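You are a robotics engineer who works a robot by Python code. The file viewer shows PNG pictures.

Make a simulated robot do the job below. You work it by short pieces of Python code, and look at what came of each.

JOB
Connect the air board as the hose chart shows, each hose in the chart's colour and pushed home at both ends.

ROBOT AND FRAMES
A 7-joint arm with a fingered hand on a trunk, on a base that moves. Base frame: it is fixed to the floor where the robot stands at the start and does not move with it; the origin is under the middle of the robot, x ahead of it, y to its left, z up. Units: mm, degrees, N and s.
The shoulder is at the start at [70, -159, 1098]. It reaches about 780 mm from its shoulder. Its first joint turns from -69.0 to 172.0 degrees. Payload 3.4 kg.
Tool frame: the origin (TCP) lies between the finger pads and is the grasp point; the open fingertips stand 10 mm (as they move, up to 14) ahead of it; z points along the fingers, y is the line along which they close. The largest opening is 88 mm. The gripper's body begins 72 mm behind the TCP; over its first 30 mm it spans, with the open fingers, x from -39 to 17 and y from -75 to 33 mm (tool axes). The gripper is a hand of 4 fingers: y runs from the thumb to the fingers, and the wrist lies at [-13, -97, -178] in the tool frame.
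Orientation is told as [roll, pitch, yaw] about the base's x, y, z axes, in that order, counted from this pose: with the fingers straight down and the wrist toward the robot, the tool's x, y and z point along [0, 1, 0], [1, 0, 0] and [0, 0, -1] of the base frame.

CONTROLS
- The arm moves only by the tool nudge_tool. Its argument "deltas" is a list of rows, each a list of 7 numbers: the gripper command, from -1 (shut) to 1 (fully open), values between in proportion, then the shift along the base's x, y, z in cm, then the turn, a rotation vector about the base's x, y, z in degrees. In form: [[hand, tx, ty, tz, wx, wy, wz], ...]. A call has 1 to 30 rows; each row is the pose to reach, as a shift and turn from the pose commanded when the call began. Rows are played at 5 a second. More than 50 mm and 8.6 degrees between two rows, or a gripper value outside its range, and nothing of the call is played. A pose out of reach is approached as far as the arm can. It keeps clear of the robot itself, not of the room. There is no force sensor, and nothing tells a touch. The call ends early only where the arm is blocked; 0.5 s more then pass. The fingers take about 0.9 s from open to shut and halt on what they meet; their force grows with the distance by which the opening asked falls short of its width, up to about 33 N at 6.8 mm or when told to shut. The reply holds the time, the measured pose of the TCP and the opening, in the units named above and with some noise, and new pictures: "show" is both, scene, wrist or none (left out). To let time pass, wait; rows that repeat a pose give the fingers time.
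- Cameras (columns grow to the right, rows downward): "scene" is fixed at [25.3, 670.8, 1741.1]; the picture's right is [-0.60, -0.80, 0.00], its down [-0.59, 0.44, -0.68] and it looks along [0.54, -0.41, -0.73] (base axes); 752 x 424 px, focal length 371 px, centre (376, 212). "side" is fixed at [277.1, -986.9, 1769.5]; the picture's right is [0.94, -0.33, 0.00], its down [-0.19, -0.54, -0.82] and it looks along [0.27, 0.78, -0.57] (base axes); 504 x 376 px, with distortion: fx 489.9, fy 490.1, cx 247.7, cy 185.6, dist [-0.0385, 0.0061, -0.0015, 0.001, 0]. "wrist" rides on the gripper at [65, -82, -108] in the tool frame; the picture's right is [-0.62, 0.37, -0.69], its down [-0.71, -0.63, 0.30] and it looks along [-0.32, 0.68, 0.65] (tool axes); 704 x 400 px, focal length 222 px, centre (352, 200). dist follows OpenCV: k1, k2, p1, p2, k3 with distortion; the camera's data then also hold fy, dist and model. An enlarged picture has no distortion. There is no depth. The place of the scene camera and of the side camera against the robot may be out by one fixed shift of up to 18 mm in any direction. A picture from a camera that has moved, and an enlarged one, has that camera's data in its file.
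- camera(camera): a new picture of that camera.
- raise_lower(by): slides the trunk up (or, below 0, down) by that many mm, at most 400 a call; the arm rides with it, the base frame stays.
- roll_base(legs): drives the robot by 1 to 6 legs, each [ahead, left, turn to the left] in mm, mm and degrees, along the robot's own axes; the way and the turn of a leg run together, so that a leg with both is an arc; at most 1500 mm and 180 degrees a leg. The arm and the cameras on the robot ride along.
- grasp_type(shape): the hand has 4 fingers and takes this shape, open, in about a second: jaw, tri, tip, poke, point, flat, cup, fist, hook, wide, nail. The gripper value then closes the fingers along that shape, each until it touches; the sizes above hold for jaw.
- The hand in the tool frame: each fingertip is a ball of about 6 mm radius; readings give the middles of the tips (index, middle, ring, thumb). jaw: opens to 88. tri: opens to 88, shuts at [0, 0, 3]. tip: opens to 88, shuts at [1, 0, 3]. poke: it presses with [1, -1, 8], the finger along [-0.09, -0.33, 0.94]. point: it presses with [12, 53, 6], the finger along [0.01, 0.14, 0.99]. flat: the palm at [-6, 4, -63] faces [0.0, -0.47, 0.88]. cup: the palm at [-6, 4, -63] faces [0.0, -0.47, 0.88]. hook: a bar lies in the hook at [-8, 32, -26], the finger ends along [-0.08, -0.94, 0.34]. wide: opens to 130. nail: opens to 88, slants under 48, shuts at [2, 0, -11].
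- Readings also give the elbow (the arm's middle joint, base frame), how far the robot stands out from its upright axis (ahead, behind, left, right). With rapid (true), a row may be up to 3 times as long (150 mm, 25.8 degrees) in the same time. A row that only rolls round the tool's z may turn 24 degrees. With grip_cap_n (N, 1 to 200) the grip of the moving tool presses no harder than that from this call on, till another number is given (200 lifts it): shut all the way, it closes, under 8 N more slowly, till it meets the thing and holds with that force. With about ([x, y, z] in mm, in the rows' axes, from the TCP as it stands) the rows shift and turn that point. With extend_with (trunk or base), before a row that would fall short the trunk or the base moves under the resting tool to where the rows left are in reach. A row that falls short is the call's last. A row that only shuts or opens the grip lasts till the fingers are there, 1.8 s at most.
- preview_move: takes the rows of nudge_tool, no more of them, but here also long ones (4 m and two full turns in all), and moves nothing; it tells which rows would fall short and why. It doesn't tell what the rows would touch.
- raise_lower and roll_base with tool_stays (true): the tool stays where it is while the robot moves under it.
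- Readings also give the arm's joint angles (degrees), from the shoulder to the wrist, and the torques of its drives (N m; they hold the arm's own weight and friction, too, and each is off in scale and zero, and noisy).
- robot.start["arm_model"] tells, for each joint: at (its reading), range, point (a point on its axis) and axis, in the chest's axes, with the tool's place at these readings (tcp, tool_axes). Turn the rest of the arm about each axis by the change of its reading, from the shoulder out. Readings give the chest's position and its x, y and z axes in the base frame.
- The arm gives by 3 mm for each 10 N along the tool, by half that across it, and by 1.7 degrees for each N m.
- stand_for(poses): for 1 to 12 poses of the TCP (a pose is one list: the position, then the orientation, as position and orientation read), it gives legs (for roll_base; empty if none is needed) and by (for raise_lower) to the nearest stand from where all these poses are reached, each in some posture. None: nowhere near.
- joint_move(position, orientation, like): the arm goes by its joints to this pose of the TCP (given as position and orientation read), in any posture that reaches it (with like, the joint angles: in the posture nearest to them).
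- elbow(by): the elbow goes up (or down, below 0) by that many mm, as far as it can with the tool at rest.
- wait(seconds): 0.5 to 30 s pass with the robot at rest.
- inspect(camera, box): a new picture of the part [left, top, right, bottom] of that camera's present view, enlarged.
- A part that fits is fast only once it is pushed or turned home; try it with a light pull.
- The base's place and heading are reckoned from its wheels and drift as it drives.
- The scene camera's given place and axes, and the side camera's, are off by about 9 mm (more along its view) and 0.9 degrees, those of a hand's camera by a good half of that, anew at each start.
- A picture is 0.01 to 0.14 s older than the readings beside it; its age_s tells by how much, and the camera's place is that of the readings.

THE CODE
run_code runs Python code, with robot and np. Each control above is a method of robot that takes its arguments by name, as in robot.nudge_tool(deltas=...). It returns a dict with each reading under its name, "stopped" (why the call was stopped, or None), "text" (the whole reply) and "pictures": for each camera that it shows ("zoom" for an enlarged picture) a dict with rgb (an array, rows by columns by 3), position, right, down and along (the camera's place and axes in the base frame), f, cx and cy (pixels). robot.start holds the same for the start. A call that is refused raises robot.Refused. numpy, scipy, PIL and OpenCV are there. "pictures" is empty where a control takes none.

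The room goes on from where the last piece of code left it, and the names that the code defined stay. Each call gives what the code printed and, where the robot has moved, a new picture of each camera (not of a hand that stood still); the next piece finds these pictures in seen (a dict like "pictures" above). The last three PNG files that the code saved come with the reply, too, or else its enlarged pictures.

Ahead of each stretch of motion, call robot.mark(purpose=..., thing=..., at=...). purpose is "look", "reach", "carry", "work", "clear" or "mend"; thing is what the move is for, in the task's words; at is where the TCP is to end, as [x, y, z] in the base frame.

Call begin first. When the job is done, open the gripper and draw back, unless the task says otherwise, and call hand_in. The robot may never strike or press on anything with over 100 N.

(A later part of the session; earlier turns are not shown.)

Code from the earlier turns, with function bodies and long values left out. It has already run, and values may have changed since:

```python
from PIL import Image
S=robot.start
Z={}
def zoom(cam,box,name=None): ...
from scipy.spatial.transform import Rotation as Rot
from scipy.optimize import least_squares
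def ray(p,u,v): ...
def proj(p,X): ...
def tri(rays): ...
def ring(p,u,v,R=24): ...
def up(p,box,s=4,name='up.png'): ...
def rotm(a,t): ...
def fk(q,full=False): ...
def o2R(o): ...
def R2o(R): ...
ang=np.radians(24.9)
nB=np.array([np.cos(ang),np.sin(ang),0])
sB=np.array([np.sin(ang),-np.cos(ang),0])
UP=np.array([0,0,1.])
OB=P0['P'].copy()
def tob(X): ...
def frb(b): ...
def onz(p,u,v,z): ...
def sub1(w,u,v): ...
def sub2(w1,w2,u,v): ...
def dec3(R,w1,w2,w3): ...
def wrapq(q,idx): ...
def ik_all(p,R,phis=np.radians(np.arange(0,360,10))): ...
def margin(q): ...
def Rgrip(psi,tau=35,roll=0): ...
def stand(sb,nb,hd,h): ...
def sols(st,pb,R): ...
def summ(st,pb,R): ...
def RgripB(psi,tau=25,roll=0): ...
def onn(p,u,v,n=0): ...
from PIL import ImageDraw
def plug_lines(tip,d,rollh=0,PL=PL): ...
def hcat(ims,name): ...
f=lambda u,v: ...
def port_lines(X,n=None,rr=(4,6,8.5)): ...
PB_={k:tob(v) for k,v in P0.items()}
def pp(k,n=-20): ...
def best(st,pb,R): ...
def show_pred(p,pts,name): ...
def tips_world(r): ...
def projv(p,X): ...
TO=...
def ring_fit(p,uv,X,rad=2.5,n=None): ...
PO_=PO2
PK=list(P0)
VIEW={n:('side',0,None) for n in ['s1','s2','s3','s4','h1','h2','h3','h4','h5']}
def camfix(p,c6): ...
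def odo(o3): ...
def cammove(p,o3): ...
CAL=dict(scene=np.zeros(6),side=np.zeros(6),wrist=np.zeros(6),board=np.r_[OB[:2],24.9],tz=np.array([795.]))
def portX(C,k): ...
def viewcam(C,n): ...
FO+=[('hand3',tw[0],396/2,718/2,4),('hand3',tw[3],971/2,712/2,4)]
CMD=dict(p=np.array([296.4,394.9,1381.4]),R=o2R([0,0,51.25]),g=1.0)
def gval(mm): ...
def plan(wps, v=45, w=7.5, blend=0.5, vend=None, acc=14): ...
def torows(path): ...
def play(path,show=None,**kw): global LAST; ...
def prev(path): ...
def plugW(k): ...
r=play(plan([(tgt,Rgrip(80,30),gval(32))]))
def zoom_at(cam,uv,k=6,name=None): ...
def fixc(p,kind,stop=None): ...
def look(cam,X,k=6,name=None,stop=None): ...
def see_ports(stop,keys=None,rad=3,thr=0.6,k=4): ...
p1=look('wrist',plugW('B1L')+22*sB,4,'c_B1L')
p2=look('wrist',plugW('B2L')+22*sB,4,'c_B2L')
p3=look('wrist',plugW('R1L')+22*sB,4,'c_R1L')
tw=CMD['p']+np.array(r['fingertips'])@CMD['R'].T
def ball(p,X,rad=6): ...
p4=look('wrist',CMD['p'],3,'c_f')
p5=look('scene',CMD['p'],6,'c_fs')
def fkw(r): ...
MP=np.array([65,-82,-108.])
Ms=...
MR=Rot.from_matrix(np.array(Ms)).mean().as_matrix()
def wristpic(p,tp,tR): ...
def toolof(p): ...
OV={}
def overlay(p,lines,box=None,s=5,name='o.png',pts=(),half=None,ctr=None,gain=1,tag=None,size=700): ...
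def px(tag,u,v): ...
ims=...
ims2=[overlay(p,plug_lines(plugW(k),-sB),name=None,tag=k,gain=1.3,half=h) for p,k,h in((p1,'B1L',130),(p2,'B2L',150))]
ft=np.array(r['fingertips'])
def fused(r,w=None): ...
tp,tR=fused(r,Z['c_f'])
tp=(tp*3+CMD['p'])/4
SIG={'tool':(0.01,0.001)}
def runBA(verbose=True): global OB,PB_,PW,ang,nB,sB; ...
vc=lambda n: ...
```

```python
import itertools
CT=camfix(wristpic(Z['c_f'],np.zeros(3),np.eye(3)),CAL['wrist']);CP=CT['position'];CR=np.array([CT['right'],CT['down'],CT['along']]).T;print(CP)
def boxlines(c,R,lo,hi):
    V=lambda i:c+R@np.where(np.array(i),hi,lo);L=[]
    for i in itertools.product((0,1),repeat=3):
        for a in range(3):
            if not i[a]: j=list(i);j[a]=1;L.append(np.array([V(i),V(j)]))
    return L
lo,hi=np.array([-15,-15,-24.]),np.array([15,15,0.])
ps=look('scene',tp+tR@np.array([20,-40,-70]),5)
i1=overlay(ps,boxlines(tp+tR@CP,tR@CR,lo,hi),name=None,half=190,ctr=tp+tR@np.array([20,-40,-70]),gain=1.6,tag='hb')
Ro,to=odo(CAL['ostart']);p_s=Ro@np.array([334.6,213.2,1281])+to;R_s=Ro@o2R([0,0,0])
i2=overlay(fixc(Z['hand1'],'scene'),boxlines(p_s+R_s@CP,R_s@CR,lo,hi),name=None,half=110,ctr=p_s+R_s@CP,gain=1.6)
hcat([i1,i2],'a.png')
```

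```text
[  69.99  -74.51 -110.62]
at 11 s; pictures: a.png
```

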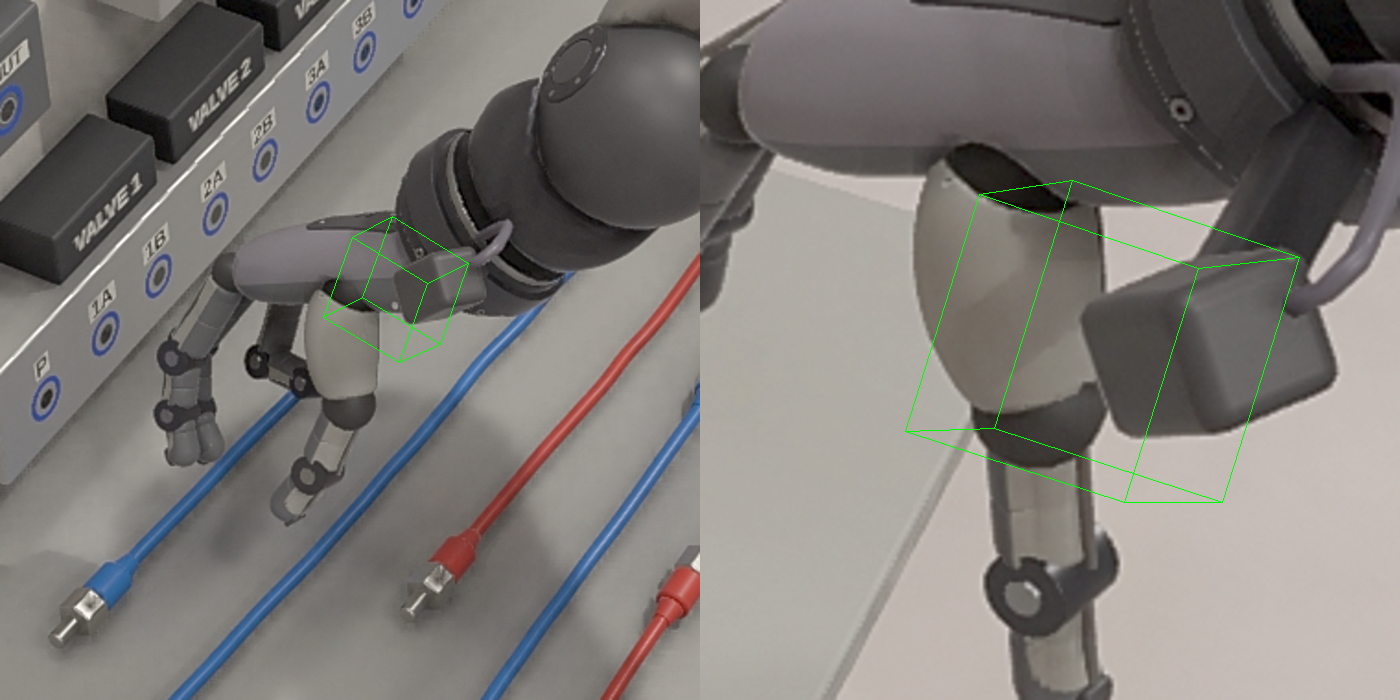

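```python
overlay(fixc(Z['hand1'],'scene'),[],name=None,half=110,ctr=p_s+R_s@CP,pts=[p_s],tag='h1')
def tray(tag,u,v,tp,tR):
    o,d=ray(OV[tag][2],*px(tag,u,v));return tR.T@(o-tp),tR.T@d
X,e=tri([tray('hb',440,286,tp,tR),tray('h1',510,345,p_s,R_s)]);print('cam body',X,e);CB=X
h3=fixc(Z['hand3'],'scene');tp3,tR3=np.array([296.4,395.2,1381]),o2R([0,0,51.25])
def r3(u,v): o,d=ray(h3,u/2,v/2);return tR3.T@(o-tp3),tR3.T@d
print('index MCP',tri([tray('hb',227,270,tp,tR),r3(555,410)]))
print('ring DIP cap',tri([tray('hb',300,383,tp,tR),r3(686,502)]))
def onx(rr,x): o,d=rr;return o+d*(x-o[0])/d[0]
print('idx PIP cap',onx(tray('hb',172,358,tp,tR),17),'DIP cap',onx(tray('hb',168,417,tp,tR),15),'ring PIP cap',onx(tray('hb',257,361,tp,tR),-17),'thumb IP cap',onx(tray('hb',306,475,tp,tR),8),'thumb MCP',onx(tray('hb',350,410,tp,tR),0))
for tau in(20,25,30,35,40):
    t=np.radians(tau);print(tau,'cam centre ahead',CB[0]*np.cos(t)+CB[2]*np.sin(t),'up',CB[0]*np.sin(t)-CB[2]*np.cos(t))
```

```text
cam body [  72.03  -95.92 -126.24] [0.35358473680263447, 0.3535847368026623]
index MCP (array([  9.55,  25.7 , -66.8 ]), [0.5923041789793616, 0.5923041789793679])
ring DIP cap (array([-17.68,   1.23, -30.26]), [2.293893245803406, 2.2938932458034484])
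idx PIP cap [ 17.    31.13 -30.94] DIP cap [15.   26.62 -9.54] ring PIP cap [-17.    19.42 -31.51] thumb IP cap [  8.   -31.21 -15.39] thumb MCP [  0.   -34.79 -41.64]
20 cam centre ahead 24.5085468271445 up 143.26295655276047
25 cam centre ahead 11.92909502055329 up 144.8538583531936
30 cam centre ahead -0.7411444021288176 up 145.3423348264079
35 cam centre ahead -13.405743268395511 up 144.724668371492
40 cam centre ahead -25.96831633378062 up 143.005559803125
at 11 s; pictures: none, as the robot has not moved
```

```python
CMD0=dict(CMD)
print('B1L',tob(plugW('B1L')),'tcp',tob(CMD['p']))
p=vc('c_B1L');a=onz(p,*px('B1L',25,268),CAL['tz'][0]);b=onz(p,*px('B1L',478,440),CAL['tz'][0]);d=a-b;print(tob(a),np.linalg.norm(d),np.degrees(np.arctan2(-(d@sB),d@nB)))
robot.mark(purpose='reach',thing='blue hose, left plug',at=frb([-15,-55,825]).tolist())
r=robot.grasp_type(shape='tip');CMD['g']=1.0;print(r['fingertips'],r['finger_gap'])
r=play(plan([(frb([-14,-62,830]),Rgrip(80,35),gval(28))]))
print(r['fingertips'])
```

```text
B1L [-52.46 -32.26 787.53] tcp [ -4.29 -86.14 860.  ]
[-52.7  -32.29 787.53] 46.91720207100379 87.9165935259319
[[1.2, 48.7, 1.6], [-8.7, -4.2, -37.0], [-20.7, -6.1, -46.9], [-0.2, -49.1, 0.9]] 78.0
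t 13.3 tcp [-14.61 -61.2  830.2 ] err [-0.61  0.8   0.2 ] [ 0.1   0.03 -0.24] gap 26.0 q [ 81  60  57  96   5  30 -31] elbow [ 271. -293. 1156.] chest z 1198.3
[[0.7, 9.0, -0.1], [-7.1, -3.6, -40.6], [-20.7, -6.1, -46.9], [0.8, -13.5, -0.2]]
at 13 s; pictures: scene, wrist, side
```

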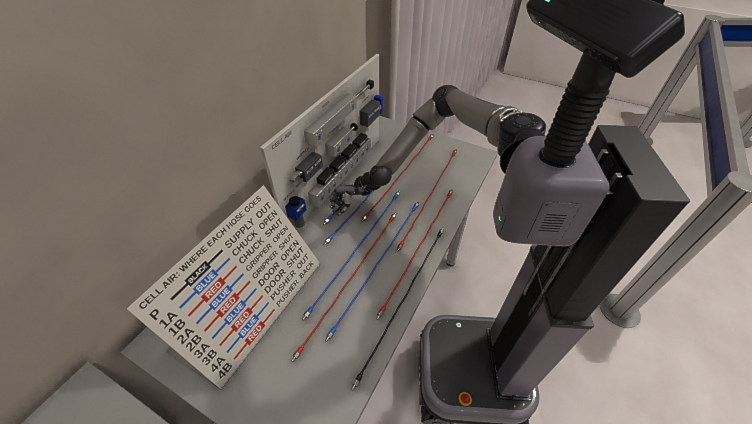

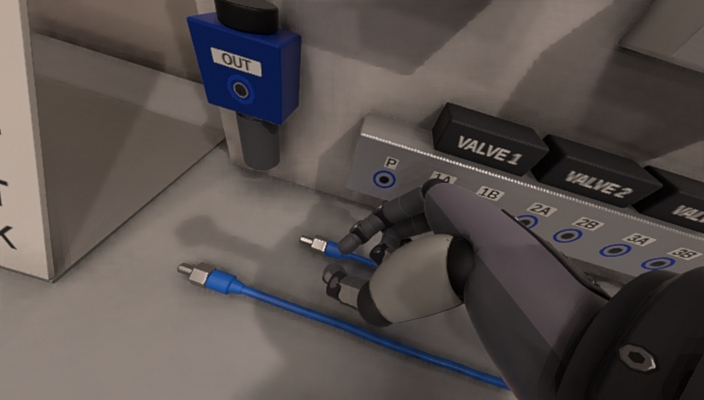

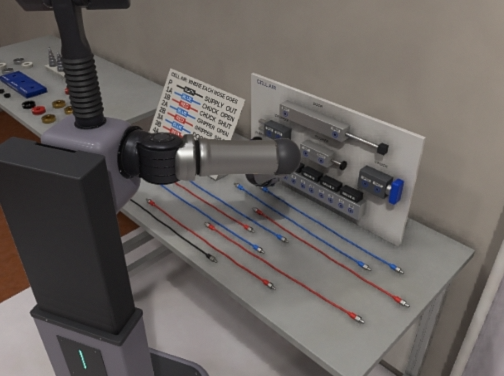

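```python
def stop_views(stop,r,keys=None,**kw):
    got=see_ports(stop,keys,**kw);w=robot.camera(camera='wrist')['pictures']['wrist']
    tp,tR=fused(r,w);tp=(tp*3+CMD['p'])/4
    for n in list(Z):
        if n.startswith(stop+'_') and VIEW.get(n,('wrist',))[0]=='wrist': Z[n]=wristpic(Z[n],tp,tR)
    return tp,tR
tp,tR=stop_views('d',r,['P','2B','3A','SUP'])
print(r['text'])
ft=np.array(r['fingertips']);tw=tp+ft@tR.T
p4=fixc(wristpic(zoom_at('wrist',(340,255),4,'d_f'),tp,tR),'wrist');Z['d_f']=wristpic(Z['d_f'],tp,tR);p5=look('scene',tp,6,'d_fs')
hcat([overlay(p,[ball(p,tw[i]) for i in(0,3)]+plug_lines(plugW('B1L'),Rgrip(88,0)[:,0]),name=None,pts=[tw[i] for i in(0,3)],half=190,gain=1.5,tag=t) for p,t in((p4,'f'),(p5,'fs'))],'b.png')
```

```text
P 0.79 (-1.4,-0.6); 2B 0.80 (-0.7,-0.5); 3A 0.78 (-0.5,-0.5); SUP 0.46 (-2.4,-0.2) X; 
clock: 13.3
position: [780.6, 292.7, 830.2]
orientation: [35.1, 0.0, 15.9]
finger_gap: 26.0
shape: tip
fingertips: [[0.7, 9.0, -0.1], [-7.1, -3.6, -40.6], [-20.7, -6.1, -46.9], [0.8, -13.5, -0.2]]
joint angles: [81.2, 60.0, 57.4, 95.9, 5.2, 29.7, -30.8]
joint torques: [8.33, 0.67, 5.05, 0.46, -0.37, 0.14, -0.01]
elbow: [698.1, -65.5, 1156.5]
joints allow a turn about the tool's z of: [150.0, -30.0]
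trunk travel left (down, up): [-820.0, 20.0]
robot x, y, heading: [251.0, 4.2, 51.3]
stands out: [585.0, 255.0, 260.0, 463.0]
chest position: [253.4, 1.1, 1198.3]
chest axes: [[0.6266, 0.7793, -0.0005], [-0.7793, 0.6266, 0.0015], [0.0015, -0.0005, 1.0]]
at 13 s; pictures: b.png
```

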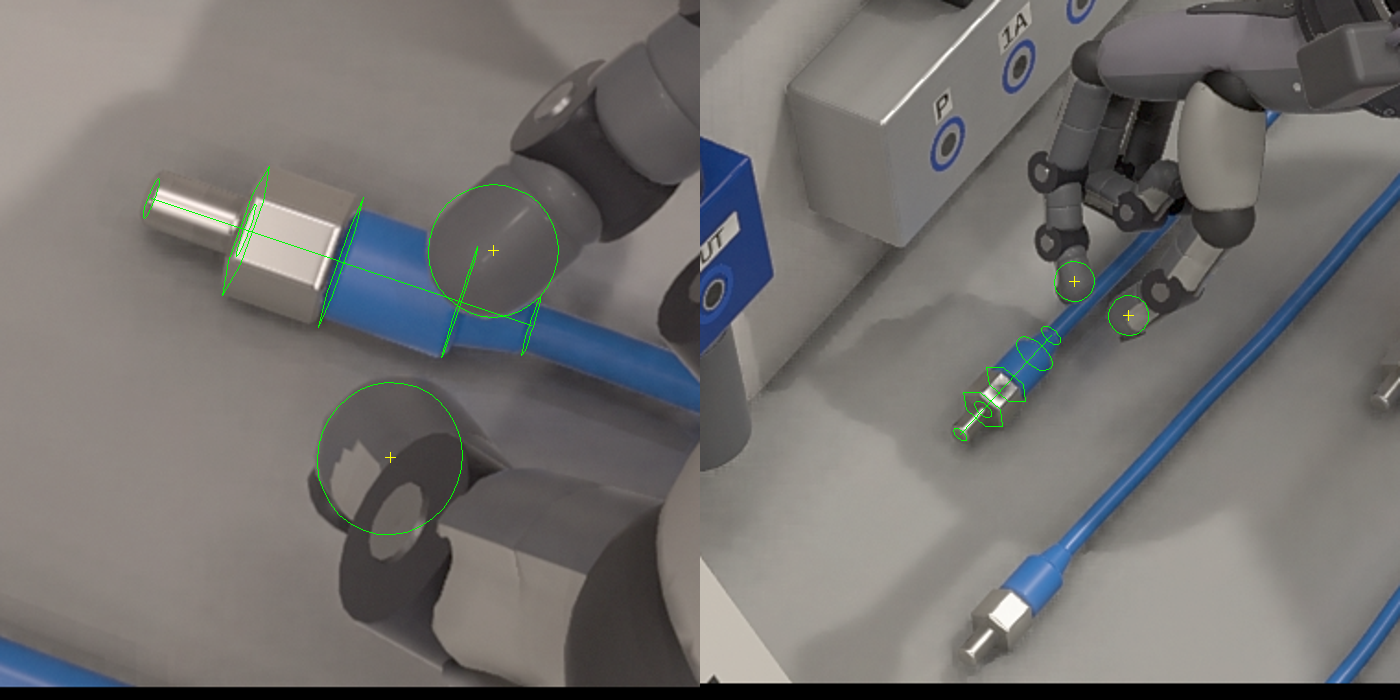

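```python
VIEW['d_f']=('wrist',0,'d');TO.append(('d_f','B1L',*px('f',150,201),1.5))
runBA()
def dirv(psi): return np.cos(np.radians(psi))*nB-np.sin(np.radians(psi))*sB
G=plugW('B1L')-30*dirv(88);print(tob(G))
Rg=Rgrip(78,35,-5)
r=play(plan([(G+22*UP-4*nB,Rg,gval(40))],v=25))
print(r['fingertips'])
```

```text
h2:0.99 g2:0.67 h3:0.52 g3:0.55 h1:0.57 c_B1L:0.86 d_f:0.67 hand3:3.19 tool_f:1.79 c_fs:0.85 
cost 31.529961858399556 310
scene [10.   11.33  2.46  0.25 -1.18 -1.21] +- [1.35 1.01 1.66 0.05 0.07 0.1 ]
side [22.28 -4.59 17.12 -0.15 -0.67 -0.12] +- [3.01 2.24 2.49 0.08 0.1  0.09]
wrist [ 1.45 -9.03  1.91  0.29  0.2  -0.07] +- [0.34 0.44 1.01 0.1  0.09 0.11]
board [841.87 306.57  26.15] +- [0.78 0.5  0.12]
tz [787.72] +- [1.05]
p3A [190.9 852.3] +- [0.35 0.99]
va [ 0.3  -0.13 -0.22  0.04 -0.    0.01] +- [0.67 0.69 0.66 0.09 0.08 0.08]
ostart [ 2.08 -1.06  1.05] +- [1.34 1.39 0.14]
vb [ 0.09  0.13 -0.08 -0.05  0.04 -0.02] +- [0.64 0.65 0.65 0.08 0.07 0.06]
vc [ 0.09 -0.11 -0.17 -0.    0.02  0.01] +- [0.47 0.46 0.51 0.08 0.08 0.06]
vtool [-0. -0.  0.  0. -0. -0.] +- [0.01 0.01 0.01 0.   0.   0.  ]
vd [-0.07  0.13  0.26 -0.    0.01  0.01] +- [0.5  0.47 0.53 0.09 0.09 0.07]
[-22.42 -33.58 787.72]
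t 14.3 tcp [-22.   -38.63 809.6 ] err [ 0.41 -1.05 -0.12] [ 0.19  0.46 -0.02] gap 39.0 q [ 74  54  61  88  -3  32 -24] elbow [ 248. -288. 1136.] chest z 1198.3
[[0.0, 25.6, 4.4], [-7.8, -3.0, -40.0], [-21.5, -5.6, -45.4], [0.4, -26.3, 1.9]]
at 14 s; pictures: scene, wrist, side
```

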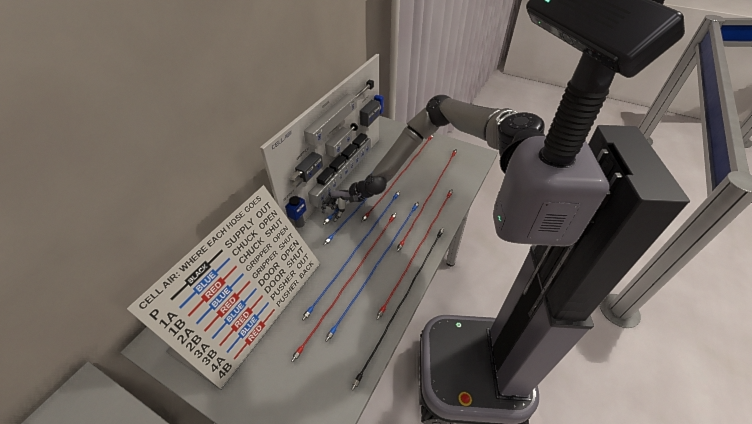

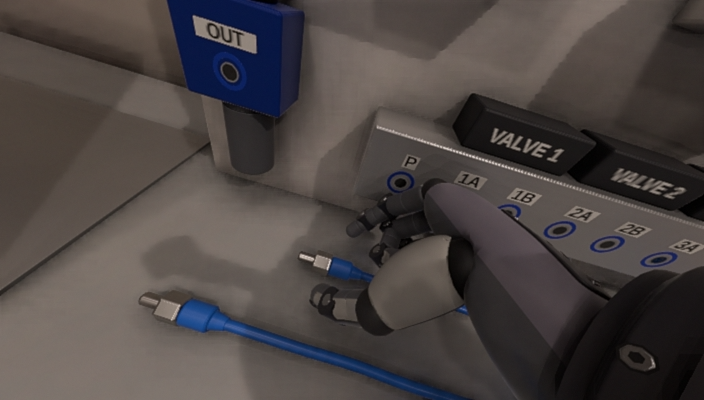

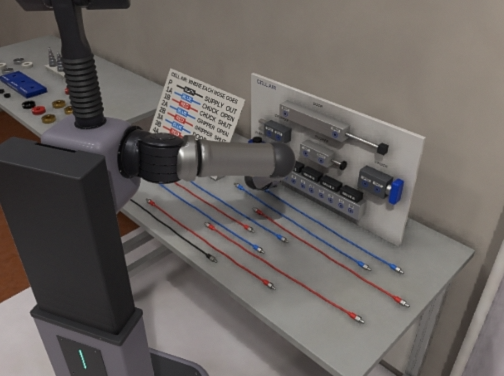

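```python
tp,tR=stop_views('e',r,['P','2A','2B','3A'])
ft=np.array(r['fingertips']);tw=tp+ft@tR.T
p4=fixc(wristpic(zoom_at('wrist',(370,240),3),tp,tR),'wrist');p5=look('scene',tp,6)
hcat([overlay(p,[ball(p,tw[i]) for i in(0,3)]+plug_lines(plugW('B1L'),dirv(88)),name=None,pts=[tw[i] for i in(0,3)],half=200,gain=1.5,tag=t,ctr=tp+20*UP) for p,t in((p4,'f'),(p5,'fs'))],'b.png')
```

```text
P 0.64 (-0.3,-0.5); 2A 0.79 (-0.5,-0.2); 2B 0.79 (-0.6,-0.2); 3A 0.77 (-0.7,-0.1);
at 14 s; pictures: b.png
```

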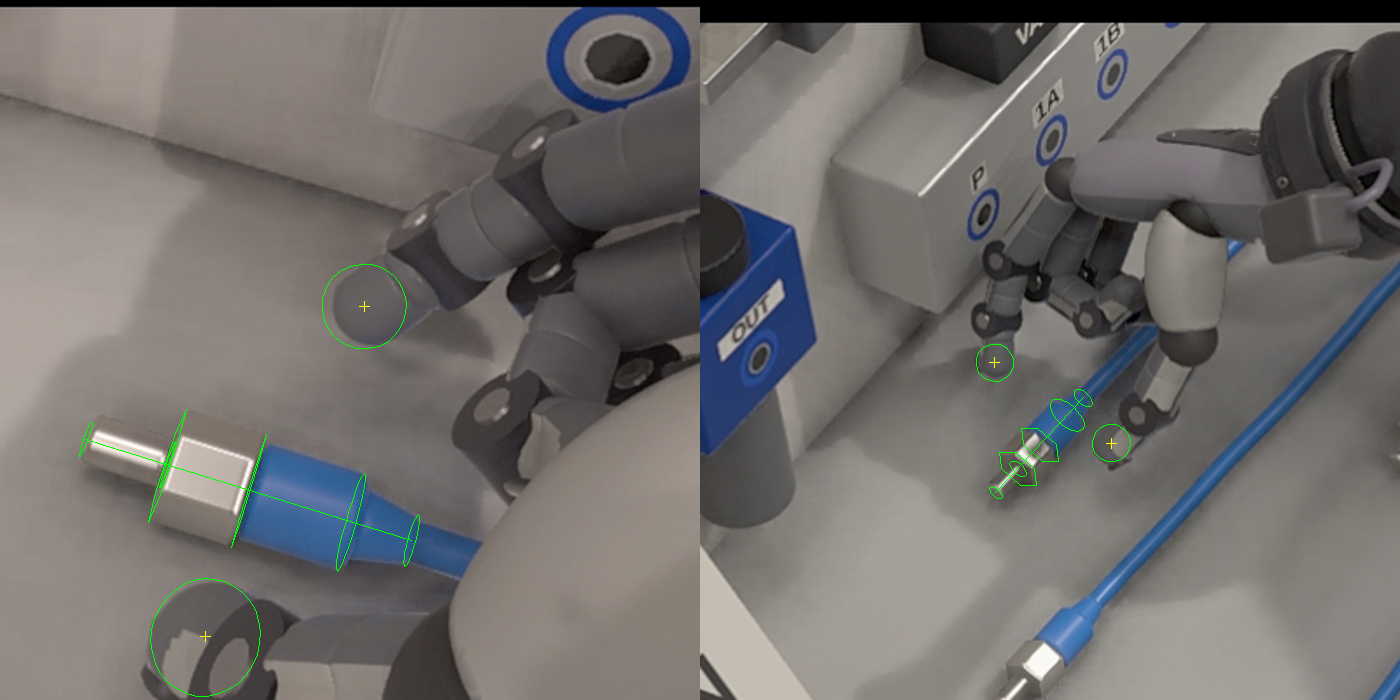

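```python
robot.mark(purpose='reach',thing='blue hose, left plug',at=G.tolist())
Rg=Rgrip(80,35,-3)
r=play(plan([(G+1.5*UP-1*nB,Rg,gval(34))],v=12))
print(r['fingertips'])
r=play([(CMD['p'],CMD['R'],-1.0)])
print(r['fingertips'])
def handview(r,name='b.png',extra=(),half=170):
    w=robot.camera(camera='wrist')['pictures']['wrist'];tp,tR=fused(r,w);tp=(tp*3+CMD['p'])/4
    tw=tp+np.array(r['fingertips'])@tR.T
    p4=fixc(wristpic(zoom_at('wrist',(335,235),4),tp,tR),'wrist');p5=look('scene',tp,6)
    hcat([overlay(p,[ball(p,tw[i]) for i in(0,3)]+list(extra),name=None,pts=[tw[i] for i in(0,3)],half=h,gain=1.5,tag=t,ctr=tp+8*tR[:,0]) for p,t,h in((p4,'f',half),(p5,'fs',100))],name)
    return tp,tR
tp,tR=handview(r,extra=plug_lines(plugW('B1L'),dirv(88)))
```

```text
t 15.5 tcp [-22.18 -33.53 791.2 ] err [0.24 1.04 1.98] [ 0.34 -0.11 -0.13] gap 33.2 q [ 72  52  62  82  -6  27 -21] elbow [ 238. -283. 1126.] chest z 1198.4
[[1.2, 22.3, 2.9], [-6.5, -3.5, -38.5], [-21.5, -5.6, -45.4], [1.4, -22.4, 2.3]]
t 17.8 tcp [-22.31 -33.35 790.7 ] err [0.1  1.22 1.48] [ 0.34 -0.11 -0.13] gap 6.7 q [ 72  52  62  82  -6  27 -21] elbow [ 240. -284. 1128.] chest z 1198.3
[[0.5, 10.0, 2.3], [-7.4, -3.1, -45.5], [-20.7, -5.9, -50.8], [1.6, -7.8, 1.5]]
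at 18 s; pictures: scene, wrist, side, b.png
```

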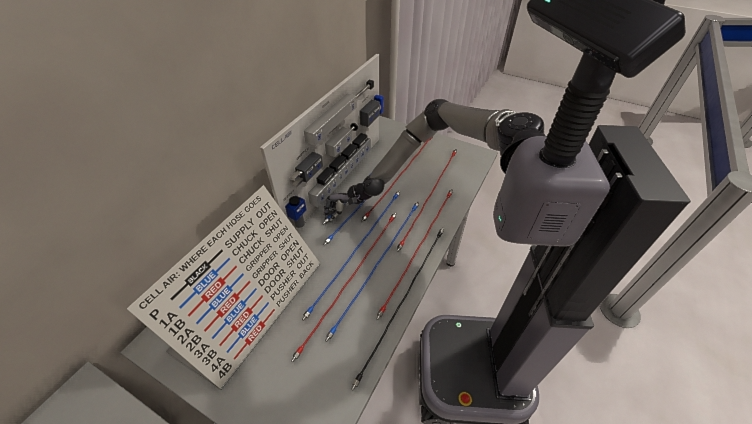

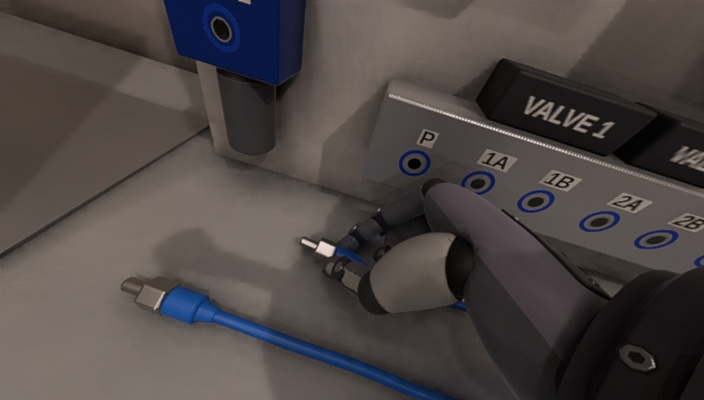

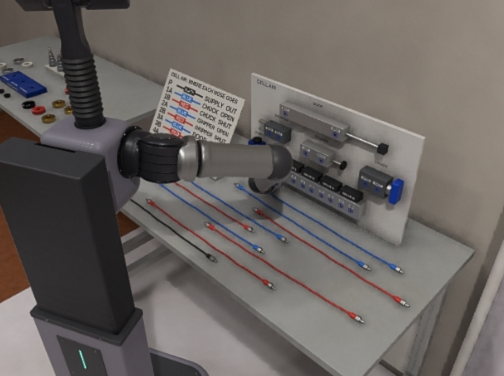

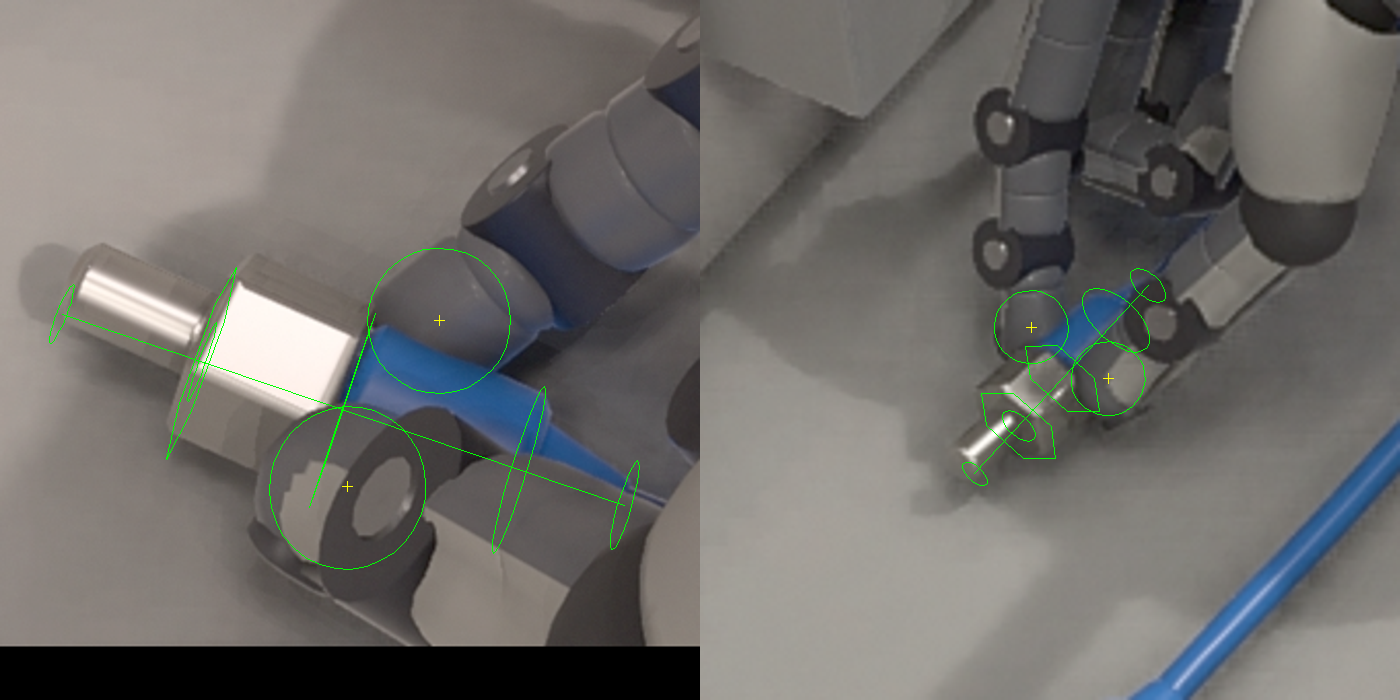

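```python
tgt=PW['3A']-58*nB
robot.mark(purpose='carry',thing='blue hose to port 3A',at=tgt.tolist())
path=plan([(frb([-18,-65,822]),Rgrip(80,35),-1,20),(frb([70,-125,900]),Rgrip(50,35),-1),(frb([175,-105,872]),Rgrip(8,35),-1),(tgt,Rgrip(0,35),-1,25)],v=35)
prev(path)
r=play(path);print(r['fingertips'])
tp,tR=handview(r,extra=plug_lines(CMD['p']+30*nB,nB),half=220)
```

```text
16 rows; every row is in reach
fingertips at the last pose, as now bent (base frame): [[881.0, 102.0, 850.0], [844.0, 98.0, 886.0], [830.0, 94.0, 882.0], [873.0, 118.0, 852.0]]
t 21.6 tcp [190.53 -58.85 852.9 ] err [-0.37 -0.85  0.6 ] [ 0.23  0.22 -0.15] gap 0.0 q [78 65 66 98 35 84  0] elbow [ 290. -307. 1160.] chest z 1200.8
[[3.5, -9.4, -1.3], [-6.7, -2.2, -41.1], [-21.2, -6.0, -46.5], [-5.3, 5.2, -1.5]]
at 22 s; pictures: scene, wrist, side, b.png
```

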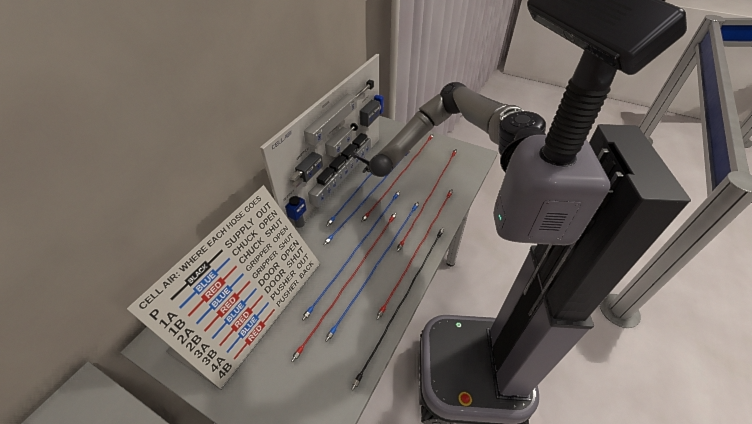

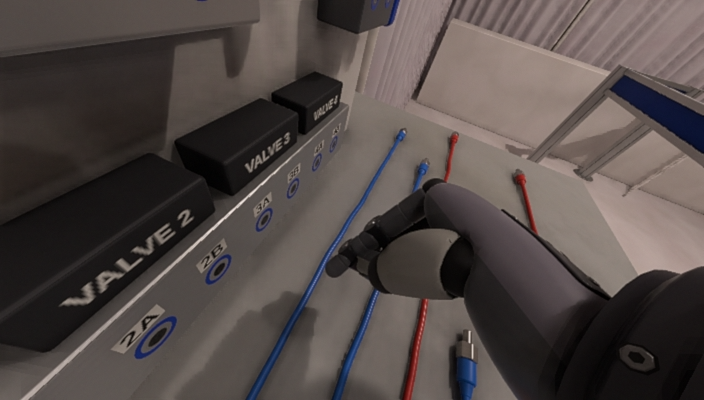

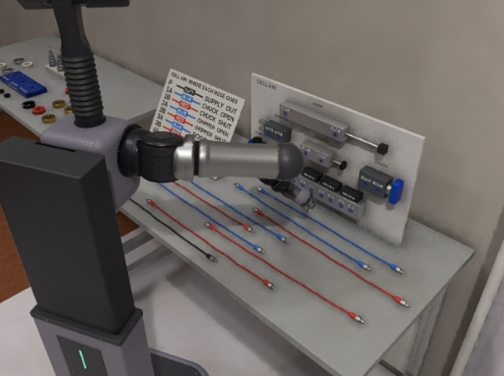

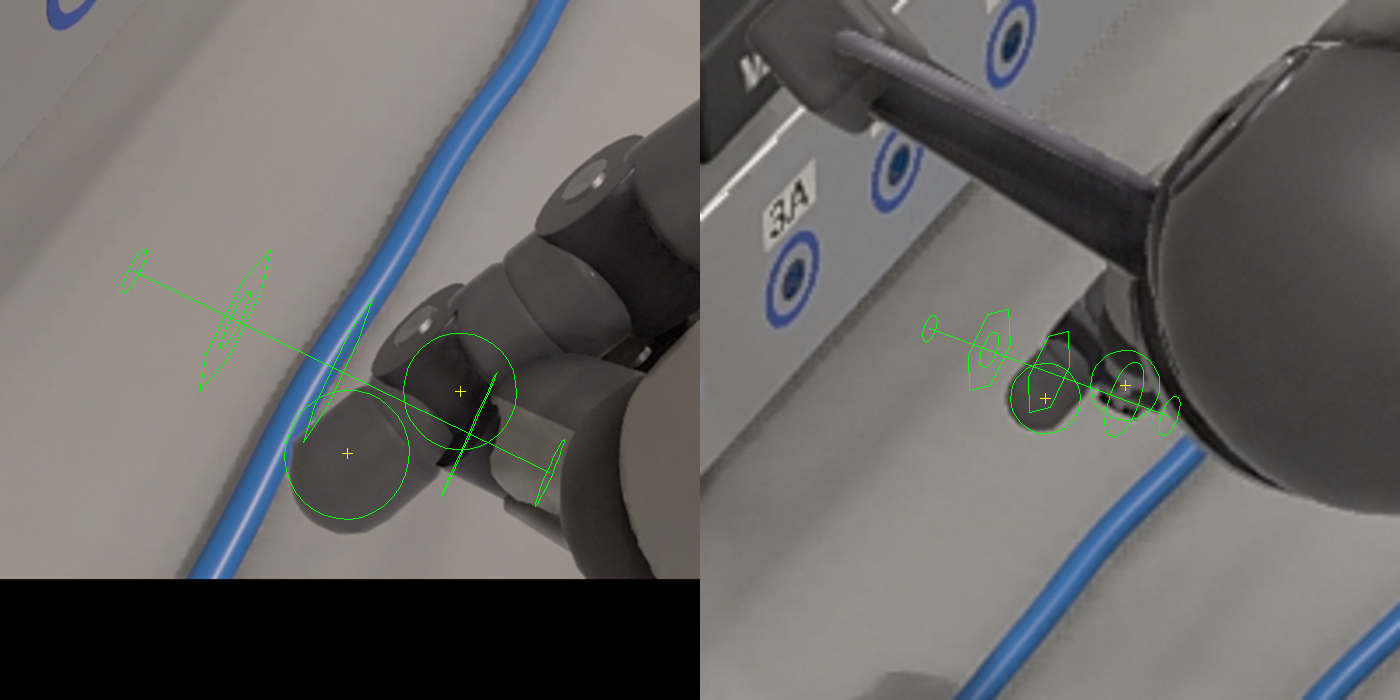

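```python
tp,tR=stop_views('f',r,['2A','2B','3A','3B','4A','4B'])
TO=[t for t in TO]
runBA()
ps=look('scene',plugW('B1L')+22*sB,6);pd=look('side',plugW('B1L')+22*sB,6)
hcat([overlay(p,plug_lines(plugW('B1L'),dirv(88)),name=None,half=90,gain=1.3,tag=t) for p,t in((ps,'a'),(pd,'b'))],'a.png')
```

```text
2A 0.75 (-0.7,-1.6); 2B 0.77 (-0.4,-1.7); 3A 0.77 (-0.0,-1.6); 3B 0.76 (0.2,-1.6); 4A 0.75 (0.6,-1.6); 4B 0.72 (0.9,-1.6); 
h2:0.98 g2:0.68 h3:0.52 g3:0.54 h1:0.58 c_B1L:0.86 d_f:0.65 hand3:3.29 tool_f:1.79 c_fs:0.85 
cost 32.05723868536201 342
scene [ 9.93 11.3   2.68  0.25 -1.17 -1.2 ] +- [1.27 0.99 1.47 0.05 0.06 0.09]
side [22.17 -4.48 17.43 -0.15 -0.67 -0.11] +- [2.56 2.15 2.18 0.07 0.09 0.08]
wrist [ 1.37 -9.04  2.02  0.28  0.21 -0.06] +- [0.3  0.37 0.82 0.08 0.08 0.1 ]
board [841.86 306.53  26.14] +- [0.58 0.4  0.1 ]
tz [787.68] +- [0.88]
p3A [190.85 852.23] +- [0.29 0.82]
va [ 0.28 -0.12 -0.2   0.04 -0.01  0.01] +- [0.66 0.69 0.66 0.09 0.07 0.08]
ostart [ 2.14 -1.06  1.06] +- [1.31 1.38 0.13]
vb [ 0.09  0.16 -0.04 -0.04  0.03 -0.03] +- [0.64 0.64 0.64 0.07 0.07 0.06]
vc [ 0.13 -0.06 -0.2   0.    0.02  0.  ] +- [0.41 0.39 0.4  0.08 0.07 0.06]
vtool [-0. -0.  0.  0. -0. -0.] +- [0.01 0.01 0.01 0.   0.   0.  ]
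vd [-0.01  0.16  0.26 -0.    0.01  0.01] +- [0.42 0.41 0.44 0.09 0.08 0.06]
ve [-0.42  0.   -0.02 -0.01  0.    0.01] +- [0.4  0.4  0.46 0.09 0.08 0.06]
vf [ 0.03 -0.34  0.06  0.02  0.    0.01] +- [0.54 0.46 0.48 0.08 0.09 0.08]
at 22 s; pictures: a.png
```

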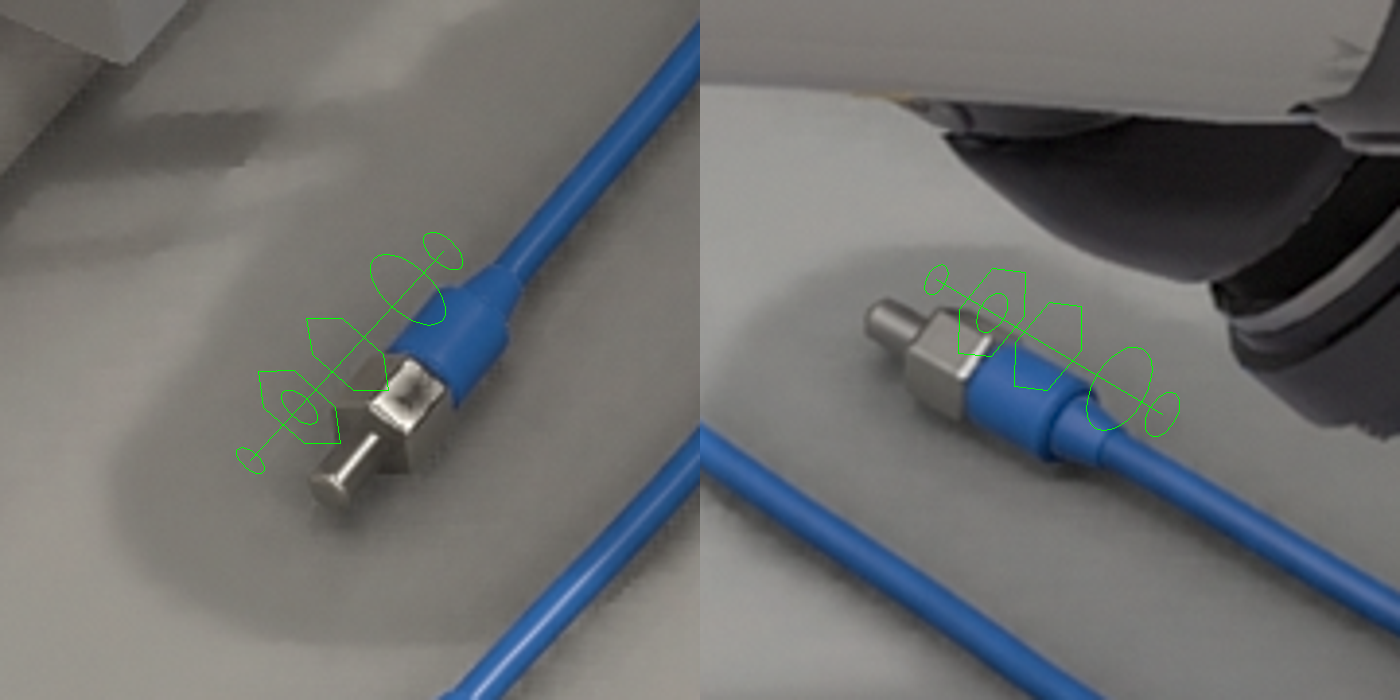

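```python
def pick2(a,b): return tri([ray(OV[t][2],*px(t,u,v)) for t,u,v in(a,b)])
def psi_of(d): return np.degrees(np.arctan2(-(d@sB),d@nB))
X,e=pick2(('a',329,489),('b',876,317));Y,e2=pick2(('a',512,275),('b',1112,448));print(tob(X),e,tob(Y),e2,np.linalg.norm(X-Y),psi_of(X-Y))
tipW=X.copy();tipW[2]=CAL['tz'][0];ps_=psi_of(X-Y)
G=tipW-30*dirv(ps_);Rg=Rgrip(ps_-3,35,-1)
robot.mark(purpose='mend',thing='blue hose, left plug',at=G.tolist())
path=plan([(frb([120,-85,865]),Rgrip(25,35),gval(20)),(G+55*UP-15*nB+10*sB,Rg,gval(32)),(G+18*UP,Rg,gval(32),20),(G+1.5*UP,Rg,gval(32),10)])
r=play(path);print(r['fingertips'])
tp,tR=stop_views('g',r,['P','1B','2A','2B'])
tp,tR=handview(r,extra=plug_lines(tipW,dirv(ps_)),half=200)
```

```text
[-51.77 -45.93 788.01] [0.20254748446814647, 0.20254748446837612] [ -3.67 -45.87 787.91] [0.010925981256338218, 0.01092598125627845] 48.10361172340765 90.06886455071921
t 25.7 tcp [-21.44 -45.8  790.9 ] err [0.34 0.09 1.72] [ 0.07  0.35 -0.  ] gap 31.5 q [ 72  54  63  82  -7  18 -25] elbow [ 251. -288. 1127.] chest z 1197.9
[[0.4, 22.3, 3.7], [-8.5, -3.0, -40.3], [-21.2, -6.0, -46.5], [0.9, -22.6, 1.9]]
P 0.80 (-1.3,-1.0); 1B 0.79 (-0.9,-0.9); 2A 0.78 (-0.7,-0.8); 2B 0.57 (-0.6,-0.8) X;
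at 26 s; pictures: scene, wrist, side, b.png
```

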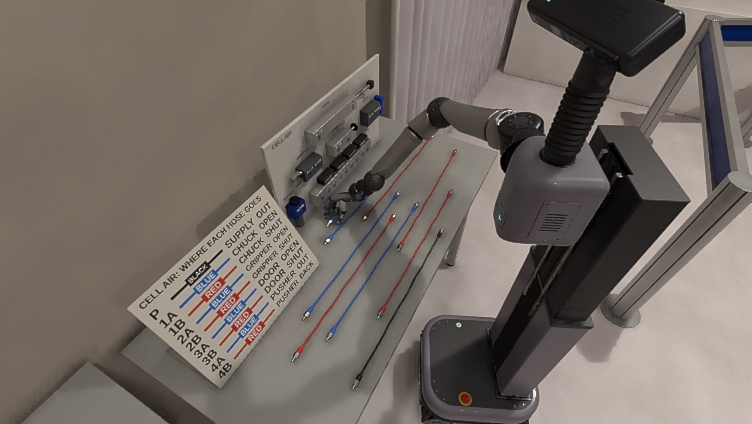

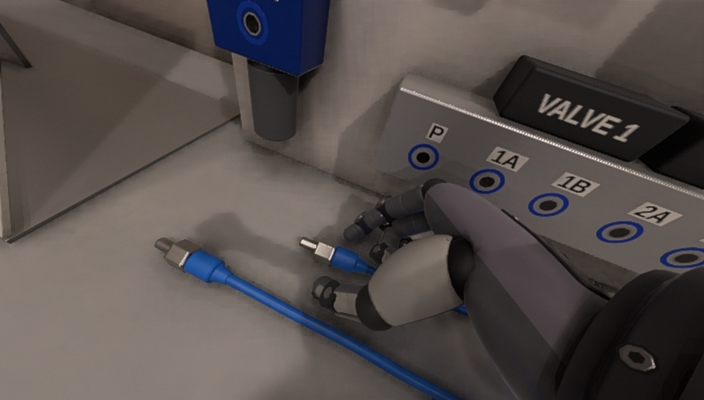

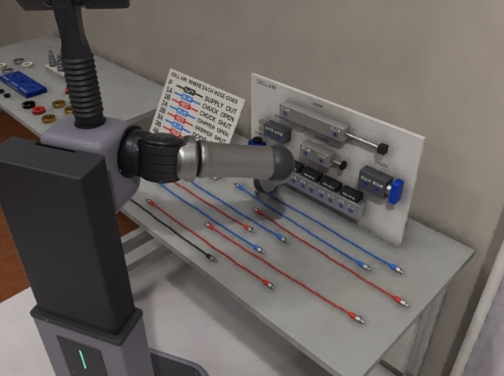

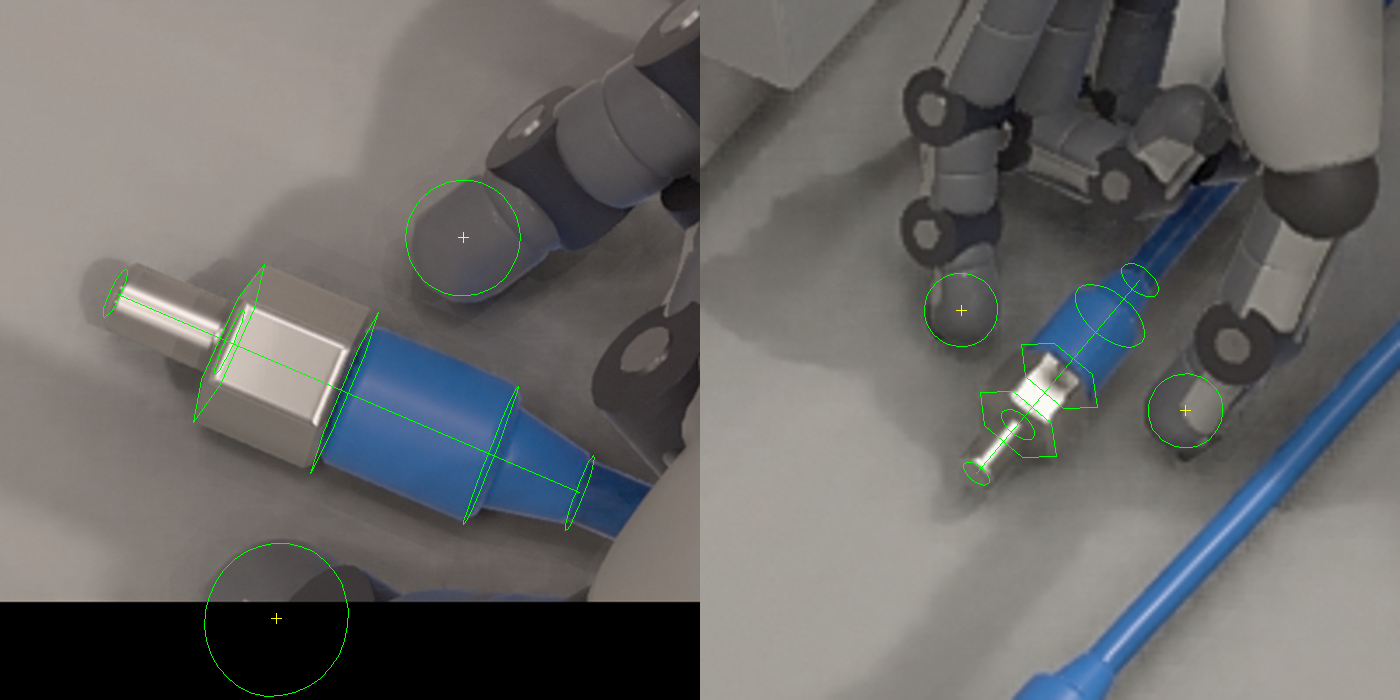

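```python
r=play([(CMD['p']-1.5*UP,CMD['R'],CMD['g']),(CMD['p']-1.5*UP,CMD['R'],-1.0)],grip_cap_n=8)
print(r['fingertips'])
tp,tR=handview(r,extra=plug_lines(tipW,dirv(ps_)),half=180)
```

```text
t 26.9 tcp [-21.98 -45.31 790.8 ] err [-0.21  0.58  3.12] [ 0.13 -0.05 -0.1 ] gap 5.7 q [ 72  54  63  81  -7  18 -25] elbow [ 250. -289. 1126.] chest z 1198.2
[[1.8, 8.2, 5.8], [-8.5, -3.0, -40.3], [-21.2, -6.0, -46.5], [1.2, -13.5, 3.0]]
at 27 s; pictures: scene, wrist, side, b.png
```

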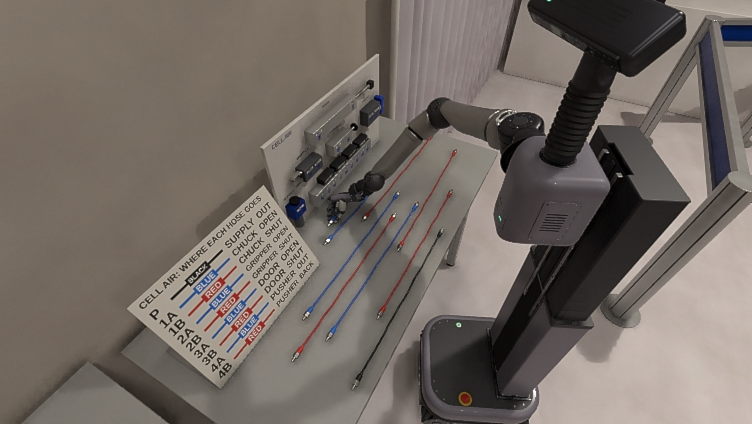

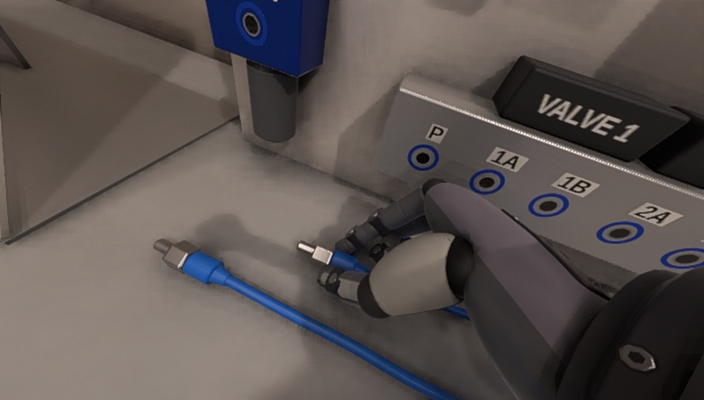

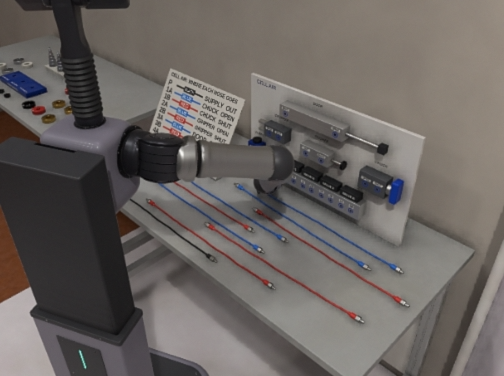

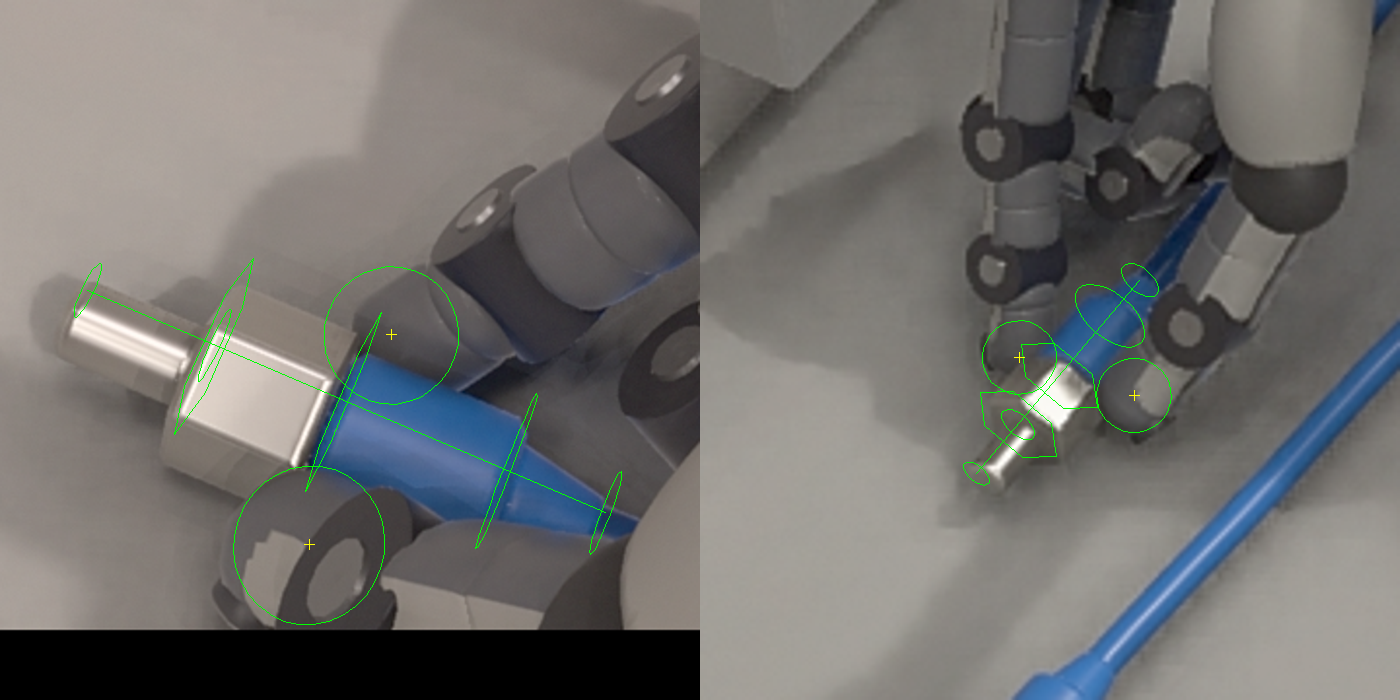

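```python
robot.mark(purpose='carry',thing='blue hose to port 3A',at=(PW['3A']-58*nB).tolist())
r=play(plan([(CMD['p']+30*UP-10*nB,CMD['R'],-1)],v=10))
print(r['fingertips'])
tp,tR=handview(r,half=180)
```

```text
t 28.5 tcp [-22.61 -56.36 817.8 ] err [-0.84 -0.47  0.12] [0.01 0.22 0.1 ] gap 6.6 q [ 79  58  58  90  -2  21 -29] elbow [ 262. -288. 1153.] chest z 1198.9
[[1.5, 7.6, 4.0], [-8.3, -3.0, -47.0], [-21.3, -5.4, -52.9], [1.2, -13.5, 3.0]]
at 28 s; pictures: scene, wrist, side, b.png
```

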